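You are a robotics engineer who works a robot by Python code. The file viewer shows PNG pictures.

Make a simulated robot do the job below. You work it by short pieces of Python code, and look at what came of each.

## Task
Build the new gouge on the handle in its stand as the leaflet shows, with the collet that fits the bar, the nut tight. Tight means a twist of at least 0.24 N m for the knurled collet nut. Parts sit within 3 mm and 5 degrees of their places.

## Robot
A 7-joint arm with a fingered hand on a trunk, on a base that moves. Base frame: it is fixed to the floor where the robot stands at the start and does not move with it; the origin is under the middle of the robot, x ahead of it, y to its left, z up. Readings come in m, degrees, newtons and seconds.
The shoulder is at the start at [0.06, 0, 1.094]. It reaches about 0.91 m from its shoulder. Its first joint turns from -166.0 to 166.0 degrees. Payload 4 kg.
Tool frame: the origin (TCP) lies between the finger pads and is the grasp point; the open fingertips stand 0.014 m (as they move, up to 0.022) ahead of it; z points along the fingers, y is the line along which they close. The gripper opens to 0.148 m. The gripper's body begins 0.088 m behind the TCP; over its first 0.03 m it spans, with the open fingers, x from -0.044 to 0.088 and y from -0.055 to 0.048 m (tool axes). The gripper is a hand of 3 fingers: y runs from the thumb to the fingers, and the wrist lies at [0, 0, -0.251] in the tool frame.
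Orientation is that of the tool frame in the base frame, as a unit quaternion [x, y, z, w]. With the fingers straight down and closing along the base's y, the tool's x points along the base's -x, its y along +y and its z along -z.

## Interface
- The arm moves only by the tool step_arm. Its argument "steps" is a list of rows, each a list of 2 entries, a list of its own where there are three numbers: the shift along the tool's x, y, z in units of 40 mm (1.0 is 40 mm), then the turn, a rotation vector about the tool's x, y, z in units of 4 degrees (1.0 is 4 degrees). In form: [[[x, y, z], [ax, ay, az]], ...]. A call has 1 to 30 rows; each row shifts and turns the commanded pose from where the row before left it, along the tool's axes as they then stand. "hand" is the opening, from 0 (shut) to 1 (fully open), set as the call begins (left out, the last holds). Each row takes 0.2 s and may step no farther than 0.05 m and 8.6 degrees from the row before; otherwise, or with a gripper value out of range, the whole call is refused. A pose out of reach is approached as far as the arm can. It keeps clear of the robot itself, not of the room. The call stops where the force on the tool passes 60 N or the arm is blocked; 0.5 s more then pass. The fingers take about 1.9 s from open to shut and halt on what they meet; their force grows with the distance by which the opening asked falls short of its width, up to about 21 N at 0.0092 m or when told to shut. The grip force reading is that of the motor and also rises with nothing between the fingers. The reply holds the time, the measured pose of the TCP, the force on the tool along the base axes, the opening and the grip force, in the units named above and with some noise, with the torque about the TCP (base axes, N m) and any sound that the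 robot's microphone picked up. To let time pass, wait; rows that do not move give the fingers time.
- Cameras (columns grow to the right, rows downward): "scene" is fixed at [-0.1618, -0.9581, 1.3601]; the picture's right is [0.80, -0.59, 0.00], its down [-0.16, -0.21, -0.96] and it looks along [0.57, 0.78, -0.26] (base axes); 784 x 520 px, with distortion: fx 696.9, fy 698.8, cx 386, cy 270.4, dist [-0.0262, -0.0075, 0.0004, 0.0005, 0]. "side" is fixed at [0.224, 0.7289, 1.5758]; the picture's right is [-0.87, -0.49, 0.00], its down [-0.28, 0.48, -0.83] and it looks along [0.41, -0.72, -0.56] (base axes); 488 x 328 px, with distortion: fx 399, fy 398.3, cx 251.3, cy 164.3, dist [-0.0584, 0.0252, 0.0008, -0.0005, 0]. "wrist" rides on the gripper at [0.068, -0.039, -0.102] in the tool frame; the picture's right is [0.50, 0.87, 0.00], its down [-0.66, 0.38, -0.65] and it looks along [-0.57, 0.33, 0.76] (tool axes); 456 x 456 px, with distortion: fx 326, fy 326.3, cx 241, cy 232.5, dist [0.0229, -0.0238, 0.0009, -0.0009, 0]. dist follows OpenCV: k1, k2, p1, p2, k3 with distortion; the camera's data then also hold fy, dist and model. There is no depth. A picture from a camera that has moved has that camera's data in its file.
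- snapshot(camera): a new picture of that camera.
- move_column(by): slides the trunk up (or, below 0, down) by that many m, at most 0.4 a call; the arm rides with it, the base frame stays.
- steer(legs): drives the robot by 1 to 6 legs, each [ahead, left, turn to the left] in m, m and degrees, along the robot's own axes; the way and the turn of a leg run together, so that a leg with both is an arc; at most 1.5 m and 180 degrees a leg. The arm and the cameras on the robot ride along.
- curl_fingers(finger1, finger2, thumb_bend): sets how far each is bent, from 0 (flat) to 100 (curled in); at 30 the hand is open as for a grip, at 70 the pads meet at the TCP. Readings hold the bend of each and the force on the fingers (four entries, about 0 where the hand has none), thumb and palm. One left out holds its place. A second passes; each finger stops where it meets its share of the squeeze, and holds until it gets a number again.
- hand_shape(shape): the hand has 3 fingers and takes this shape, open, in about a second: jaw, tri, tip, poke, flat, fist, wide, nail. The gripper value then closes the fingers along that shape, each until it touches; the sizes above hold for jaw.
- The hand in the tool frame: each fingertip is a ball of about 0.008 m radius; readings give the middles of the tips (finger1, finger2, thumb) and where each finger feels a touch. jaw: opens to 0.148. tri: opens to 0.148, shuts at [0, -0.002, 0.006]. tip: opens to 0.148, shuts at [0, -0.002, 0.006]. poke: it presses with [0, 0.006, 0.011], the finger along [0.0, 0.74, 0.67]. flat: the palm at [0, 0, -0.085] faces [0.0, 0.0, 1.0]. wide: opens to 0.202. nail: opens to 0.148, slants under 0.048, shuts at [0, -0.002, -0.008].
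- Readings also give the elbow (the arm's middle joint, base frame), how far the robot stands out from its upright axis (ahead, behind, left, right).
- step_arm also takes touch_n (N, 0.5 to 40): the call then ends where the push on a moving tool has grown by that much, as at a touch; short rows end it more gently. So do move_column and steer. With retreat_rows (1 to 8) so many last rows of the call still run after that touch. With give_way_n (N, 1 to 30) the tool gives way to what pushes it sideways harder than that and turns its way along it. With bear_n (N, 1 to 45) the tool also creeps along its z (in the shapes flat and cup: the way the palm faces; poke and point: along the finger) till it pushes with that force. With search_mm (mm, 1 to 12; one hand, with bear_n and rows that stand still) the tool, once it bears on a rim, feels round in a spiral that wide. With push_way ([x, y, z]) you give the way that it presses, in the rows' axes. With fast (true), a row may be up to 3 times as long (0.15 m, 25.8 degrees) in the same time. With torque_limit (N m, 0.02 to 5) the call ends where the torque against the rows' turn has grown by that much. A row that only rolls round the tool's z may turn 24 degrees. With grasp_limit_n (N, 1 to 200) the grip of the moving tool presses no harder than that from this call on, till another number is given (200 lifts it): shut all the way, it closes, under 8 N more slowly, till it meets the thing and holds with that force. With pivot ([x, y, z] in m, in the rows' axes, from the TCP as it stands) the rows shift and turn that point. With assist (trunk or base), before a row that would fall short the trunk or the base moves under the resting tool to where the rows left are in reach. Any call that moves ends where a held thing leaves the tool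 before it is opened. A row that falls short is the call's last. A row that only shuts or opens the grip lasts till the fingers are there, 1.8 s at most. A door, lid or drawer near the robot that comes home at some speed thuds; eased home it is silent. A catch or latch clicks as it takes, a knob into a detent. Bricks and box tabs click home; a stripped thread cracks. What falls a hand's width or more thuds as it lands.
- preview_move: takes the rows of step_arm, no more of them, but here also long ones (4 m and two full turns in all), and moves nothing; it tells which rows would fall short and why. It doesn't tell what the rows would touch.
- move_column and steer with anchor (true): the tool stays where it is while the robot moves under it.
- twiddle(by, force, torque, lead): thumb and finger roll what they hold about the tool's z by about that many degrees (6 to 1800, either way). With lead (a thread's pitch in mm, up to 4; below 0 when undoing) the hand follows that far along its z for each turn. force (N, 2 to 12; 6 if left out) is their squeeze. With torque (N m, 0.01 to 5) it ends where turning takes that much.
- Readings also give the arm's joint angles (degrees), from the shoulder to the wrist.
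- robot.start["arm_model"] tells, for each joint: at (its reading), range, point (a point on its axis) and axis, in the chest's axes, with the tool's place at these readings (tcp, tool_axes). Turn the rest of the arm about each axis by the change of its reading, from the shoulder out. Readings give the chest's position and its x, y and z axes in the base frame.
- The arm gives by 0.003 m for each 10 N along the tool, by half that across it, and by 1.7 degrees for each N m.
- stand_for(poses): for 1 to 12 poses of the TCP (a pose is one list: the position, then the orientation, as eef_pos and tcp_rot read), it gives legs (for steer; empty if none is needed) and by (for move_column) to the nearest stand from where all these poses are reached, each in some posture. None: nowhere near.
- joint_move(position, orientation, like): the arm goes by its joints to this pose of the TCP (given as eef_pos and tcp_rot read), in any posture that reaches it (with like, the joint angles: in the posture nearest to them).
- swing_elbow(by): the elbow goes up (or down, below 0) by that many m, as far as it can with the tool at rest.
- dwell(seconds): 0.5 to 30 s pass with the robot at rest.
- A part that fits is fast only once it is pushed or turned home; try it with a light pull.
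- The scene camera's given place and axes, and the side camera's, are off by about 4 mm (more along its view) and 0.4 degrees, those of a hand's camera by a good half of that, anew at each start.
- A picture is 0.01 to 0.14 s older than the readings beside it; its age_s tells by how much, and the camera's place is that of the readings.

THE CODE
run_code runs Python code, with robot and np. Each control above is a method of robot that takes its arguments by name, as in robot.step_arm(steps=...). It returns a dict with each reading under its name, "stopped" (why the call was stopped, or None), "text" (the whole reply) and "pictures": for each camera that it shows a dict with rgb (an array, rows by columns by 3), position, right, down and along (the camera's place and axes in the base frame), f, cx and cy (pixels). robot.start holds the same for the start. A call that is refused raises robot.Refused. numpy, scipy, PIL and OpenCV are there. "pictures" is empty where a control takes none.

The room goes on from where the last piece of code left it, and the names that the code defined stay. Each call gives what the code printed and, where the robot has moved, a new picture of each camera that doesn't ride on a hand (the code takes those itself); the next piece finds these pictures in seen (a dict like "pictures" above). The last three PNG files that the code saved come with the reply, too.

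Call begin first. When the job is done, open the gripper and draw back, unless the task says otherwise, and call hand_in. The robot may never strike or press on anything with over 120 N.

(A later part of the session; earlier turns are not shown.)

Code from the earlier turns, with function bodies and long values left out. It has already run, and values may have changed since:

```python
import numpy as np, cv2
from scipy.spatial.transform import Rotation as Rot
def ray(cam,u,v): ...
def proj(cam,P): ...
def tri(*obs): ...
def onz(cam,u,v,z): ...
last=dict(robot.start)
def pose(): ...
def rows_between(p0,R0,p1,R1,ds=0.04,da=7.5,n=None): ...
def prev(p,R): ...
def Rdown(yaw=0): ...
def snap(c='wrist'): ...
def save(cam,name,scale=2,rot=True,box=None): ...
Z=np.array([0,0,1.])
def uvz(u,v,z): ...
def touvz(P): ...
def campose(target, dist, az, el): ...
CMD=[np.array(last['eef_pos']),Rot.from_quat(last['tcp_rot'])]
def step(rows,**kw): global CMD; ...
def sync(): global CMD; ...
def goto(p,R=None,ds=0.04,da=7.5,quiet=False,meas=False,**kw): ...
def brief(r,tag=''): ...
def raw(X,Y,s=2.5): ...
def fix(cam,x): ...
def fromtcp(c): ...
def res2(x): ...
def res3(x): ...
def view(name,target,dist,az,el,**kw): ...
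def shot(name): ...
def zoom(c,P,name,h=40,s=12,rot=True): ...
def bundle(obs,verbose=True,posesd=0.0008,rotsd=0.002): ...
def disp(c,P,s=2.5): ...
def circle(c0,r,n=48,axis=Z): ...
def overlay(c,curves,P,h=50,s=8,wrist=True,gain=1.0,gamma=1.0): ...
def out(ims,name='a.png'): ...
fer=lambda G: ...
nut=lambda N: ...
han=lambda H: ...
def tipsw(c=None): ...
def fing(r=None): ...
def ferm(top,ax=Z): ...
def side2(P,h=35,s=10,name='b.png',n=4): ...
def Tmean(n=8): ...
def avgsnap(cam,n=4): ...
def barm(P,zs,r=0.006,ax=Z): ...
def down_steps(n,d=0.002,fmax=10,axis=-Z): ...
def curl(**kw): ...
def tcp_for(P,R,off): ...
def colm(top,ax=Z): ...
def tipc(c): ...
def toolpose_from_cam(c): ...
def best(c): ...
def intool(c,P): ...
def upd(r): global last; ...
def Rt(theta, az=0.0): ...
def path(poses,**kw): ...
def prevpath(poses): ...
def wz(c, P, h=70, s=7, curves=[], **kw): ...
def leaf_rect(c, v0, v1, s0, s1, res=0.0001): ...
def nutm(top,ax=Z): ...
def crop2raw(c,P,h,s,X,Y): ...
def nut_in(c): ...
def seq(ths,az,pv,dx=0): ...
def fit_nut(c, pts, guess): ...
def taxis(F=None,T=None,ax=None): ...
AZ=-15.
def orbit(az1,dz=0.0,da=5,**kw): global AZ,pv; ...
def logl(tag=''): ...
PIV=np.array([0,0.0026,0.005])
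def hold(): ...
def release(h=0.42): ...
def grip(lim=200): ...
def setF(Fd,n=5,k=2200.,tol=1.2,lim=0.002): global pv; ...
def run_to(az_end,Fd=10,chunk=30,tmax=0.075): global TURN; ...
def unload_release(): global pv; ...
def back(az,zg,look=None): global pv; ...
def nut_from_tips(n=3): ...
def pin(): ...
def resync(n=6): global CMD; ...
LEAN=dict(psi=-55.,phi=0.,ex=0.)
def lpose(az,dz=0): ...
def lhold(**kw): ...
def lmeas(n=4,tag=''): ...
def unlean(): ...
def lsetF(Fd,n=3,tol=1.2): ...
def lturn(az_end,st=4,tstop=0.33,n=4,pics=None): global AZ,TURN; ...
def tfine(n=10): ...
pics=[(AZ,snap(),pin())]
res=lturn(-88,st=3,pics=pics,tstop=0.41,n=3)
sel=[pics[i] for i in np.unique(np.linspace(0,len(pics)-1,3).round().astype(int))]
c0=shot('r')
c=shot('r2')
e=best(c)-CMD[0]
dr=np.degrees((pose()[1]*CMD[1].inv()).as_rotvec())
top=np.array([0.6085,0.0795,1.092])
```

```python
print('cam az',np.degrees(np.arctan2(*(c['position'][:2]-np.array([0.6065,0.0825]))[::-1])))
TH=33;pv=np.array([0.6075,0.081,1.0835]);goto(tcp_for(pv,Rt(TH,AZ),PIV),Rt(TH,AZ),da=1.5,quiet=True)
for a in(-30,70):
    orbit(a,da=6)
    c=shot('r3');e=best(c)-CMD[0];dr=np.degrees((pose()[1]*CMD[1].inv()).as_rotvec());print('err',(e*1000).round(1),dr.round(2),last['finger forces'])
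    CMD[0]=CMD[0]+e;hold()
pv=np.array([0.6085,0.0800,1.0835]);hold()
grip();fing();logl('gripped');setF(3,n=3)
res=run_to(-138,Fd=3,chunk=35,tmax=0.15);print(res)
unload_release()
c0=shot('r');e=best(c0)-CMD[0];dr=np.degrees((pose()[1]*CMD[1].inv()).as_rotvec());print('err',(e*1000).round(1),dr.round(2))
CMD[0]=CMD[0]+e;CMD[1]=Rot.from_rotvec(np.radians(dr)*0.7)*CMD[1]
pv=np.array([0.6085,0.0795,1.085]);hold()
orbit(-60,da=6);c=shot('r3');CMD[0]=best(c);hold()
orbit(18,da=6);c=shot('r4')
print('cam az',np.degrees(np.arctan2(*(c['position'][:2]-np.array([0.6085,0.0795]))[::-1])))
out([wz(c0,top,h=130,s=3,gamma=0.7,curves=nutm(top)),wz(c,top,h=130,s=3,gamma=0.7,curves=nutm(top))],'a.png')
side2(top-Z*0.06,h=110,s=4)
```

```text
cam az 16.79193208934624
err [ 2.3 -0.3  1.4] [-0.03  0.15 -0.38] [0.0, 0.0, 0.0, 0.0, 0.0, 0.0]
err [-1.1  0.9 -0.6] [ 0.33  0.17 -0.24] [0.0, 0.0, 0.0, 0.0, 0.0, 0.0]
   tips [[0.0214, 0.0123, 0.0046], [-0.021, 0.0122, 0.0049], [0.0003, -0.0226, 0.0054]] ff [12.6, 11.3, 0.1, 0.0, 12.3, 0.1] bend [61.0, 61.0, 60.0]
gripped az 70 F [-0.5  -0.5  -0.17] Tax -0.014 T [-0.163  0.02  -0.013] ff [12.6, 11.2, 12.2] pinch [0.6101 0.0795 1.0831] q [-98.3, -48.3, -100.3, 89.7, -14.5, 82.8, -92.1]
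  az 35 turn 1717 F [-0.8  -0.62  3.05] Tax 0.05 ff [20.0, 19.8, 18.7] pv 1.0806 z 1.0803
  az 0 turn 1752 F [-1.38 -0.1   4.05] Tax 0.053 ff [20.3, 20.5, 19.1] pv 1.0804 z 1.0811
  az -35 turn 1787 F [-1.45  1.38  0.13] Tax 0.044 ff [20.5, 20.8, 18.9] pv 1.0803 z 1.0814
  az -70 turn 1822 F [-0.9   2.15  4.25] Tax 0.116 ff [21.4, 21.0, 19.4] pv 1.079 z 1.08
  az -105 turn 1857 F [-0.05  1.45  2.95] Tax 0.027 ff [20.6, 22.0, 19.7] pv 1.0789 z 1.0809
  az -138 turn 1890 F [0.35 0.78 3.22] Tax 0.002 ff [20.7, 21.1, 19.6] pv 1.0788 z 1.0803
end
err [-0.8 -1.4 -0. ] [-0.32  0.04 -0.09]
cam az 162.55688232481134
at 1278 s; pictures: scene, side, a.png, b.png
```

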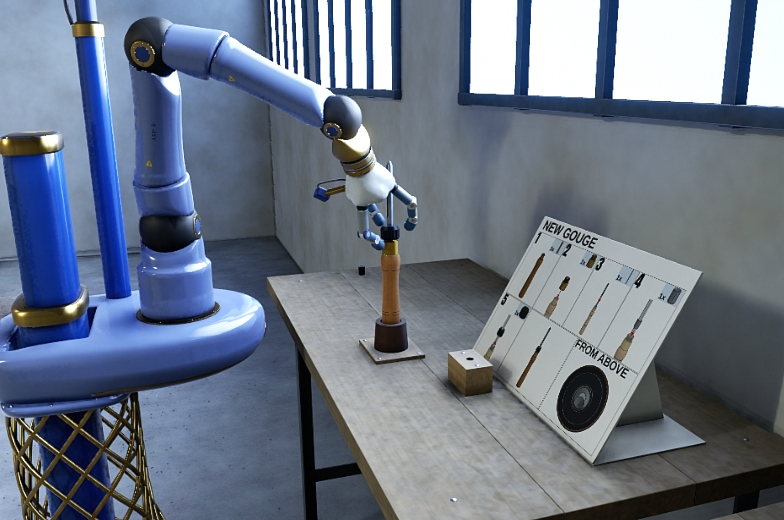

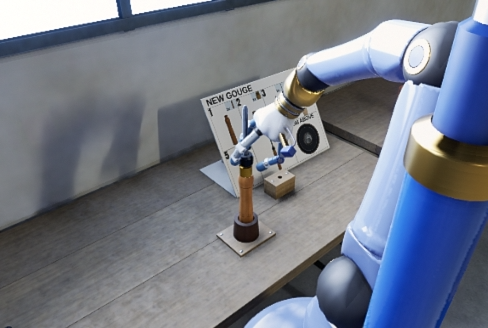

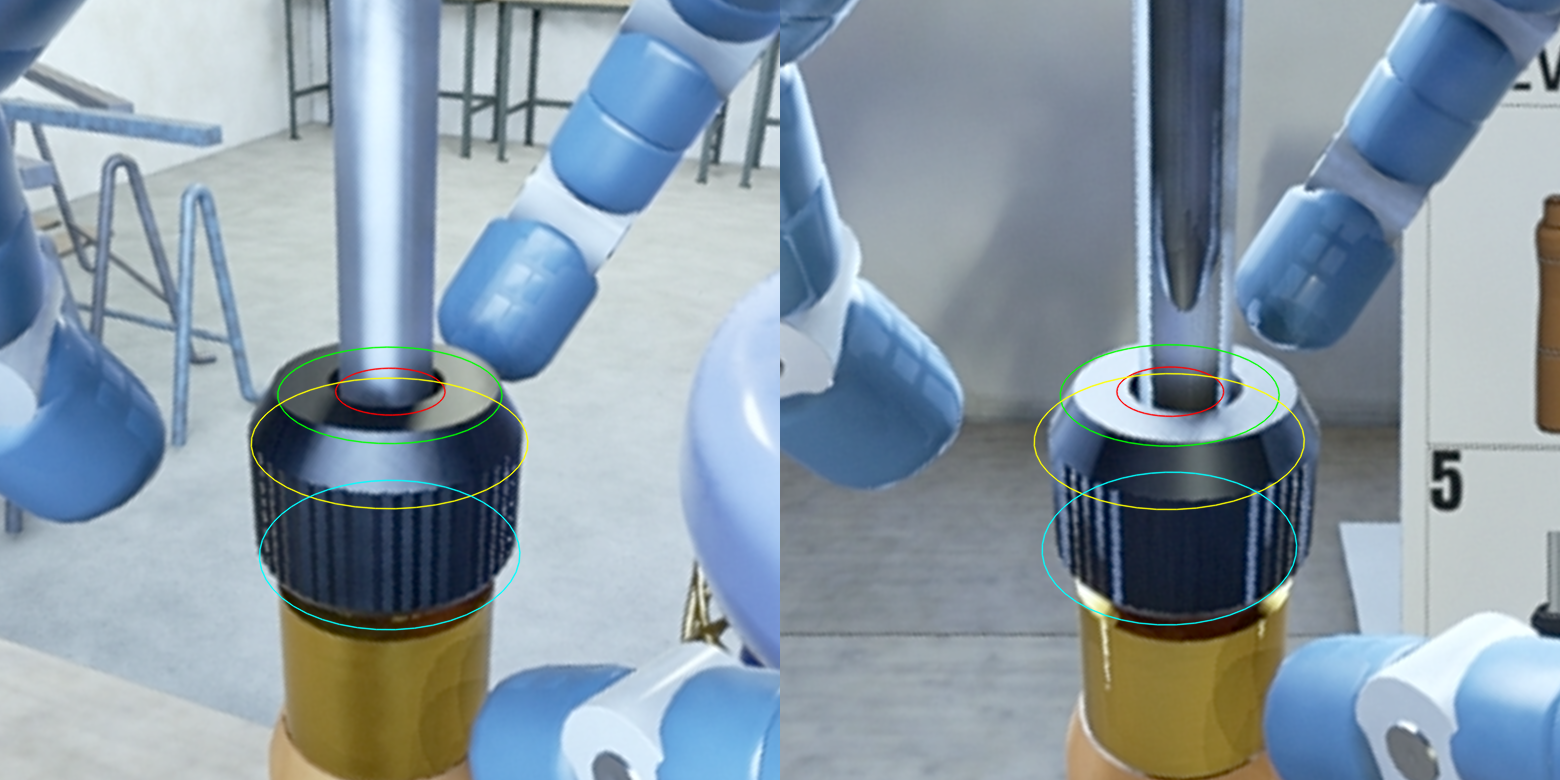

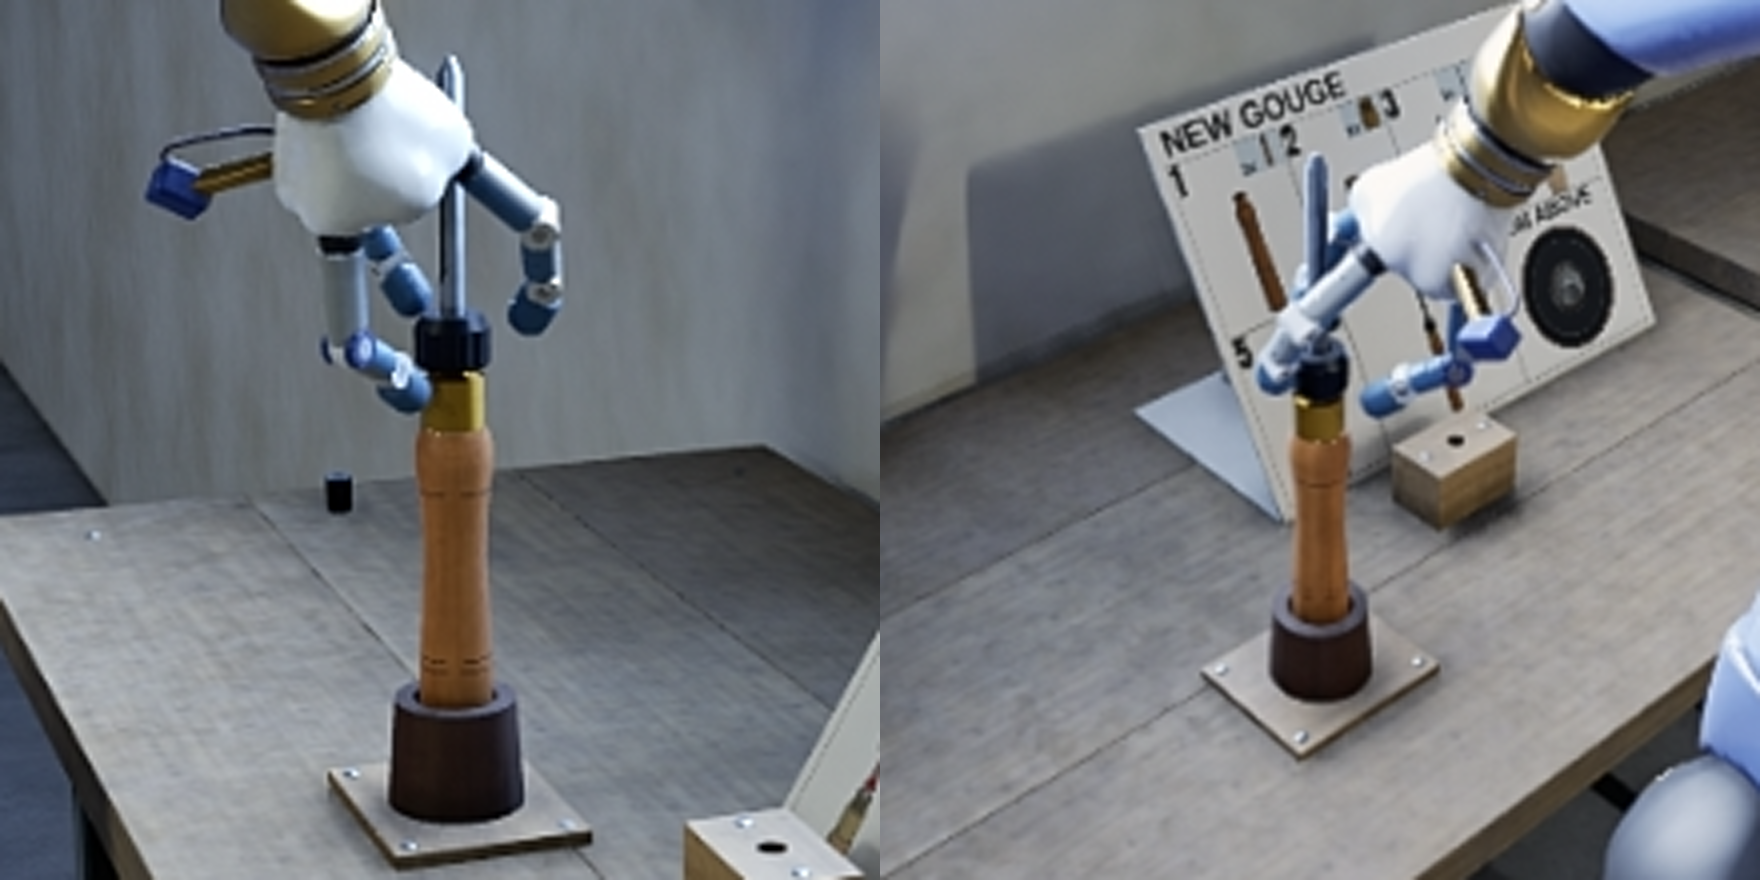

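```python
release(0.7)
orbit(0,da=6)
d=np.array([1.,0,0])
p=CMD[0]-d*0.07+Z*0.01
goto(p,ds=0.01,touch_n=4)
goto(CMD[0]-d*0.03+Z*0.03,ds=0.015,touch_n=4)
release(1.0)
c=shot('final1')
im=(np.clip(c['rgb']/255.,0,1)**0.8*255).astype(np.uint8)
out([cv2.resize(im,None,fx=2,fy=2,interpolation=cv2.INTER_CUBIC),cv2.resize(wz(c,np.array([0.6085,0.0785,1.08]),h=76,s=6,gamma=0.7),(912,912))],'a.png')
side2(top-Z*0.06,h=110,s=4)
```

```text
goto t 1283.8 pos [0.5324, 0.0798, 1.0967] F [0.0, -0.2, -1.1] T [0.0, 0.01, -0.05] open 0.0999 grip 0.1 stopped: None
    err mm [-1.2  0.3 -1.1] rot [ 0.12  0.05 -0.13] q [-25.8, -22.1, -57.8, 128.9, 10.5, 42.9, -59.1]
goto t 1285.8 pos [0.5037, 0.0808, 1.128] F [-0.2, -0.8, -0.7] T [-0.01, 0.01, 0.03] open 0.0999 grip 0.2 stopped: None
    err mm [0.1 1.3 0.2] rot [ 0.05 -0.03 -0.16] q [-18.8, -27.2, -51.9, 126.6, 6.1, 50.3, -56.1]
at 1288 s; pictures: scene, side, a.png, b.png
```

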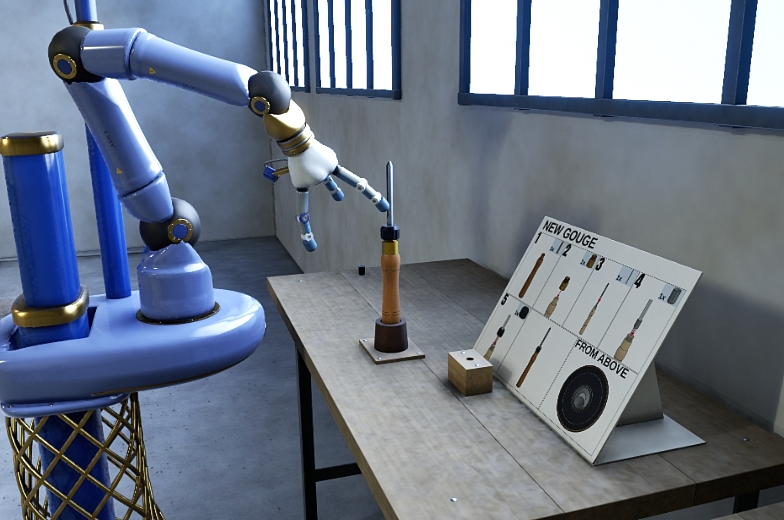

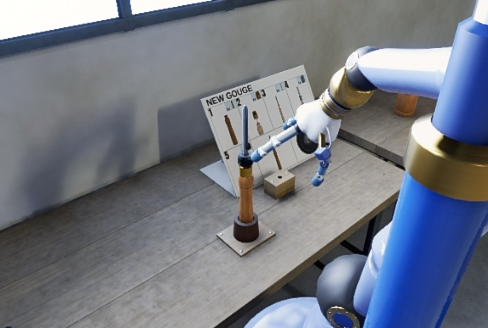

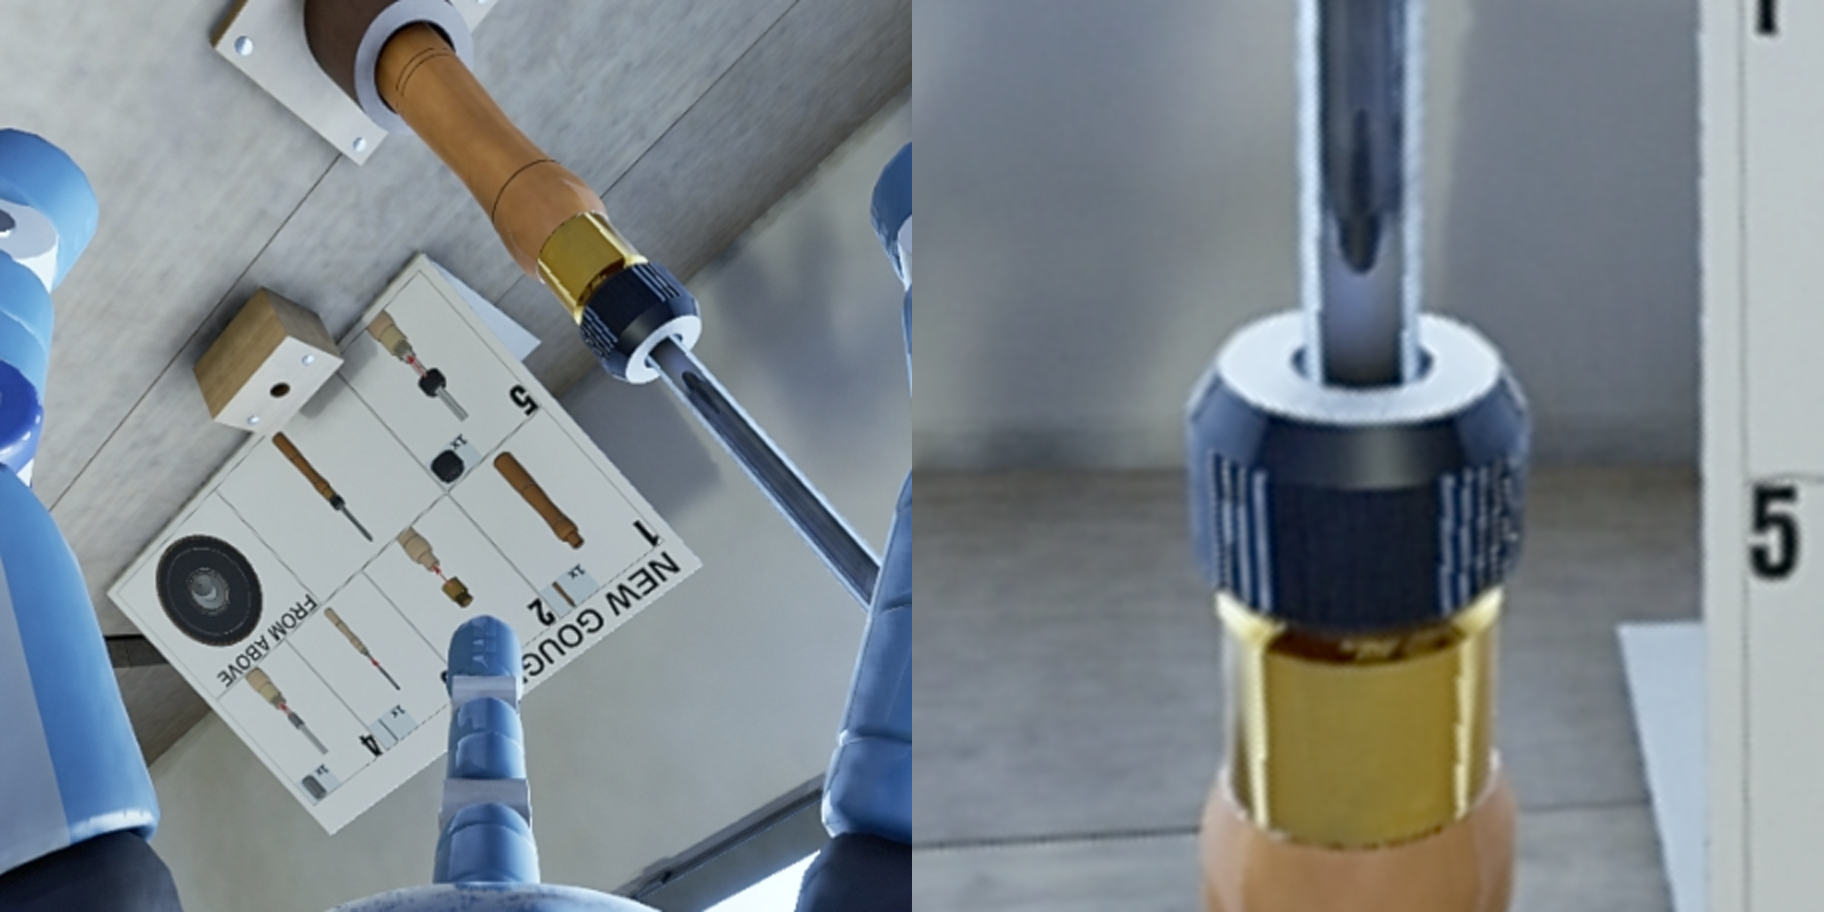

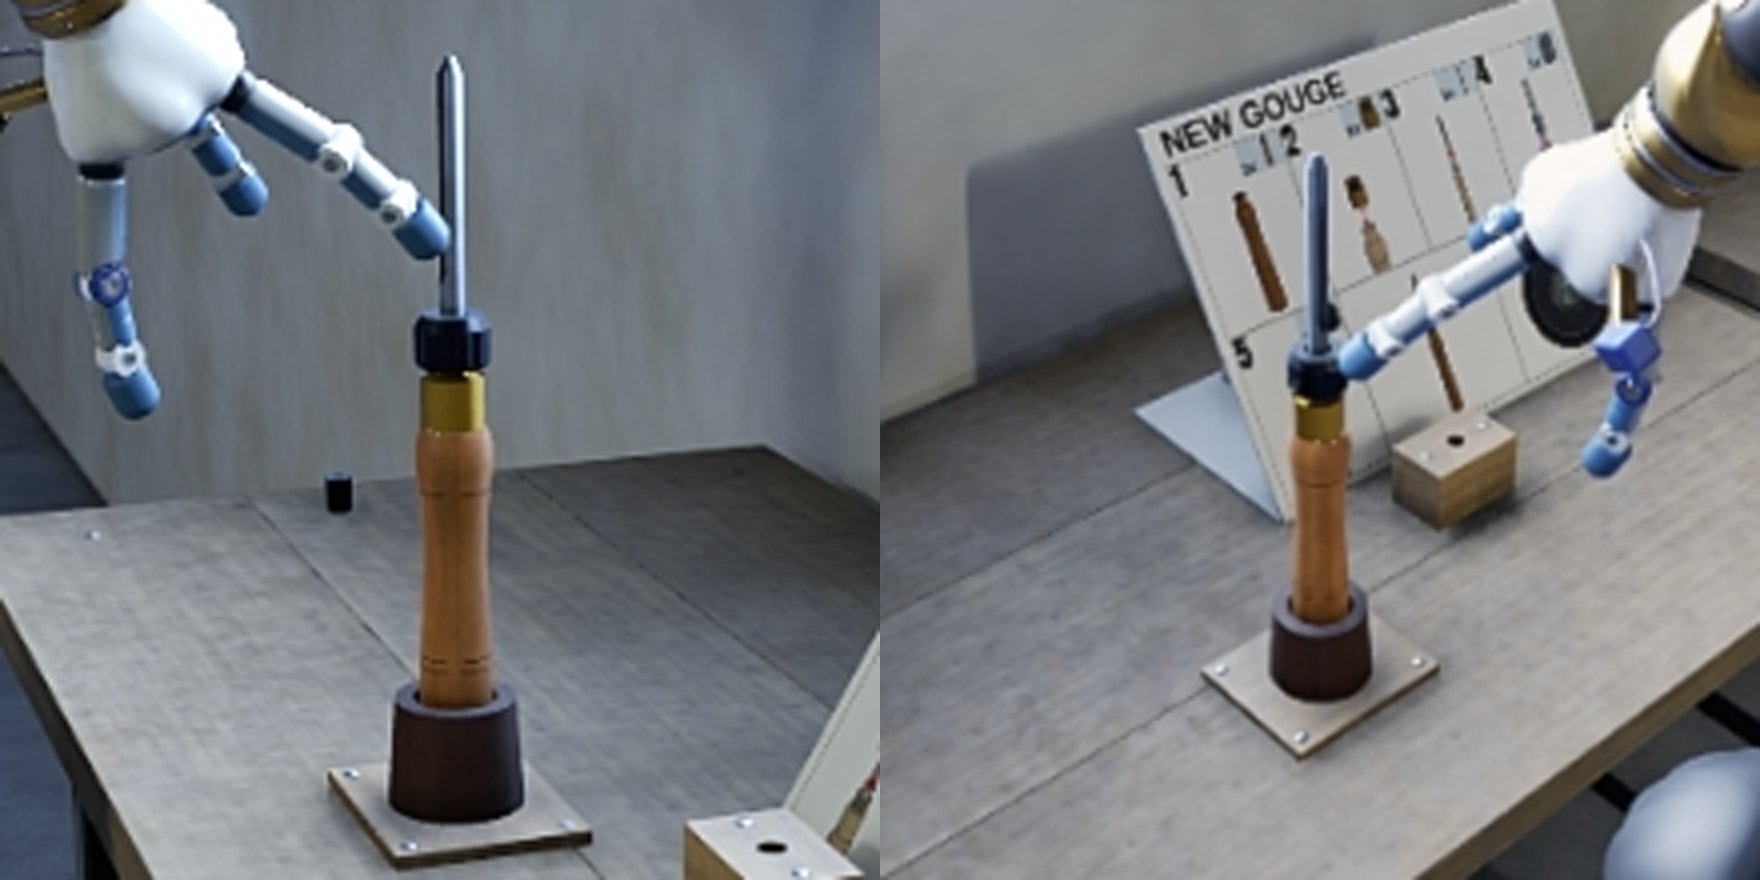

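```python
goto(CMD[0]+np.array([-0.03,0,0.03]),ds=0.015,touch_n=4)
goto(CMD[0]+np.array([-0.01,0,0.14]),ds=0.02,touch_n=4)
upd(robot.dwell(seconds=3));brief(last);fing()
s0=robot.start['pictures']['scene']['rgb'];s1=avgsnap('scene')['rgb']
out([cv2.resize(s[140:480,260:720],None,fx=2,fy=2,interpolation=cv2.INTER_CUBIC) for s in(s0,s1)],'a.png')
```

```text
goto t 1290.1 pos [0.4731, 0.0795, 1.1576] F [0.1, -0.3, -0.7] T [-0.01, -0.02, 0.01] open 0.1468 grip 0.1 stopped: None
    err mm [-0.5  0.  -0.2] rot [ 0.1   0.23 -0.05] q [-14.1, -31.6, -48.6, 123.6, 3.4, 57.8, -54.7]
goto t 1296.1 pos [0.4624, 0.0785, 1.2985] F [1.0, -0.1, 0.5] T [0.03, -0.05, 0.02] open 0.1468 grip 0.1 stopped: None
    err mm [-1.2 -1.   0.7] rot [ 0.1   0.23 -0.05] q [-13.9, -28.7, -42.9, 98.1, 5.0, 81.0, -48.2]
 t 1299.1 pos [0.4625, 0.0785, 1.2984] F [-0.4, -1.3, -0.1] T [0.02, 0.0, 0.02] open 0.1468 grip 0.0 stopped: None
    mean force : [-0.07, 0.13, 0.09]
   tips [[0.0706, 0.0413, 0.0056], [-0.0708, 0.0411, 0.006], [0.0002, -0.0823, 0.0059]] ff [0.1, 0.0, 0.1, 0.1, 0.0, 0.0] bend [30.0, 30.0, 31.0]
at 1299 s; pictures: scene, side, a.png
```

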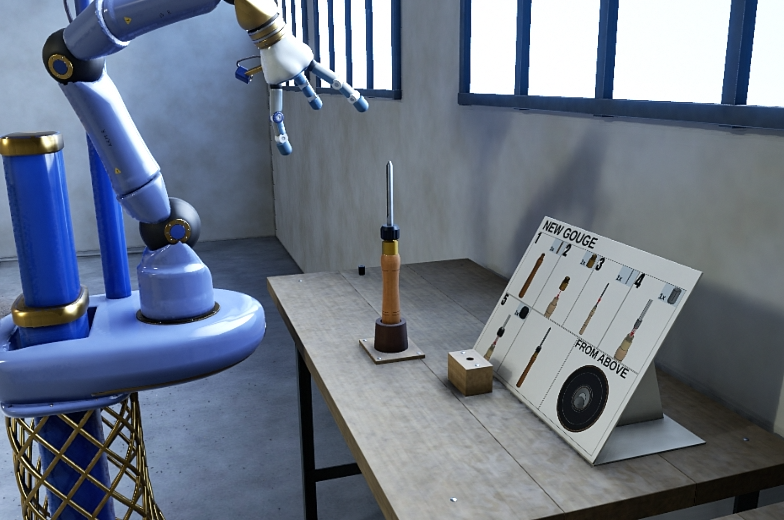

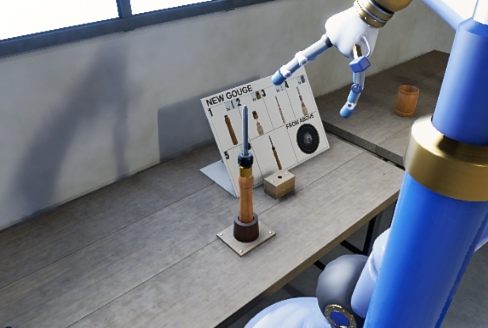

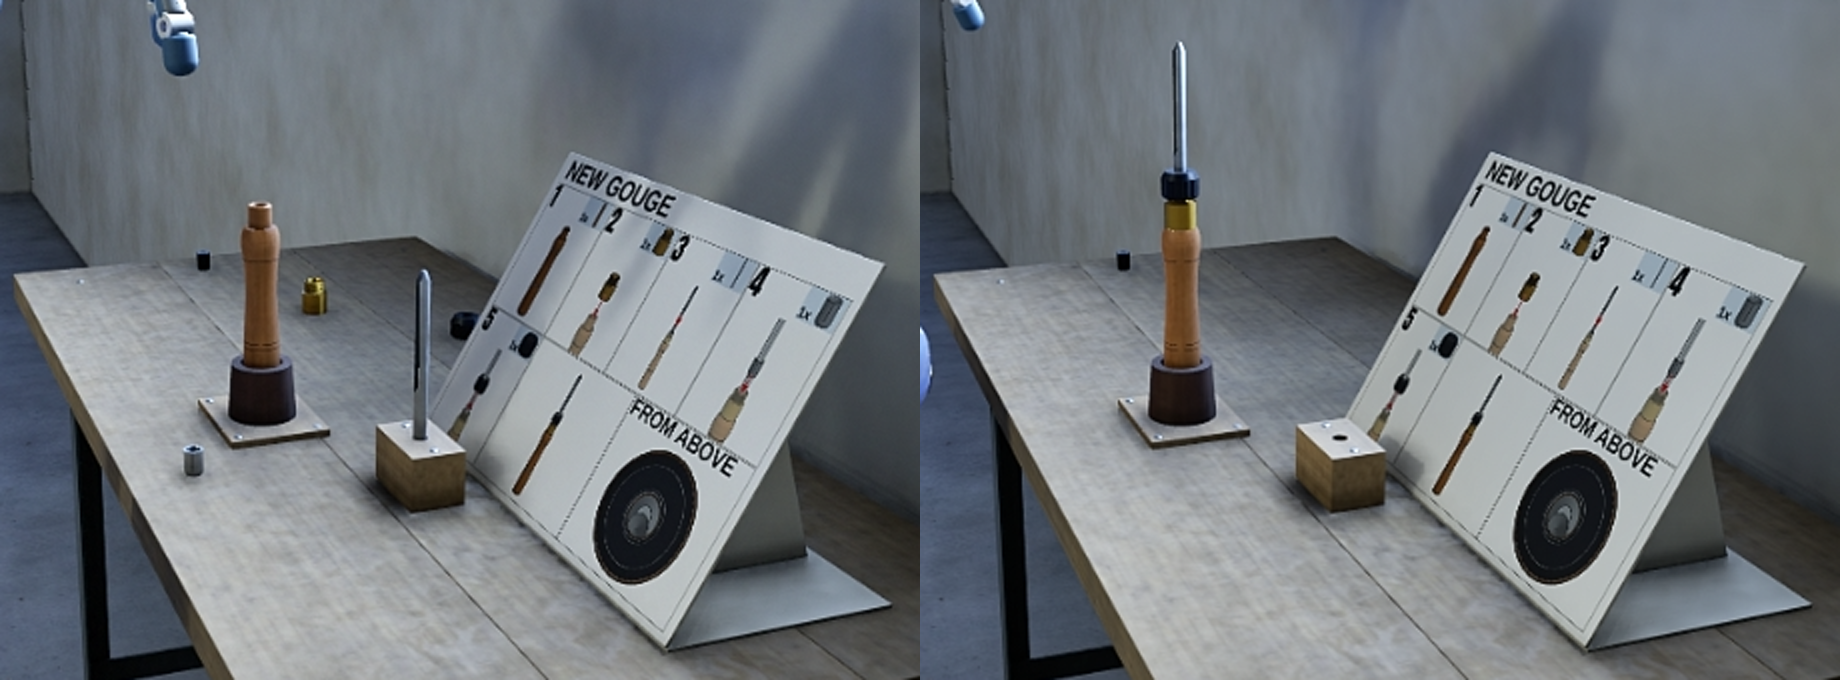

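Request:
hand_in()

```text
Handed in.
```

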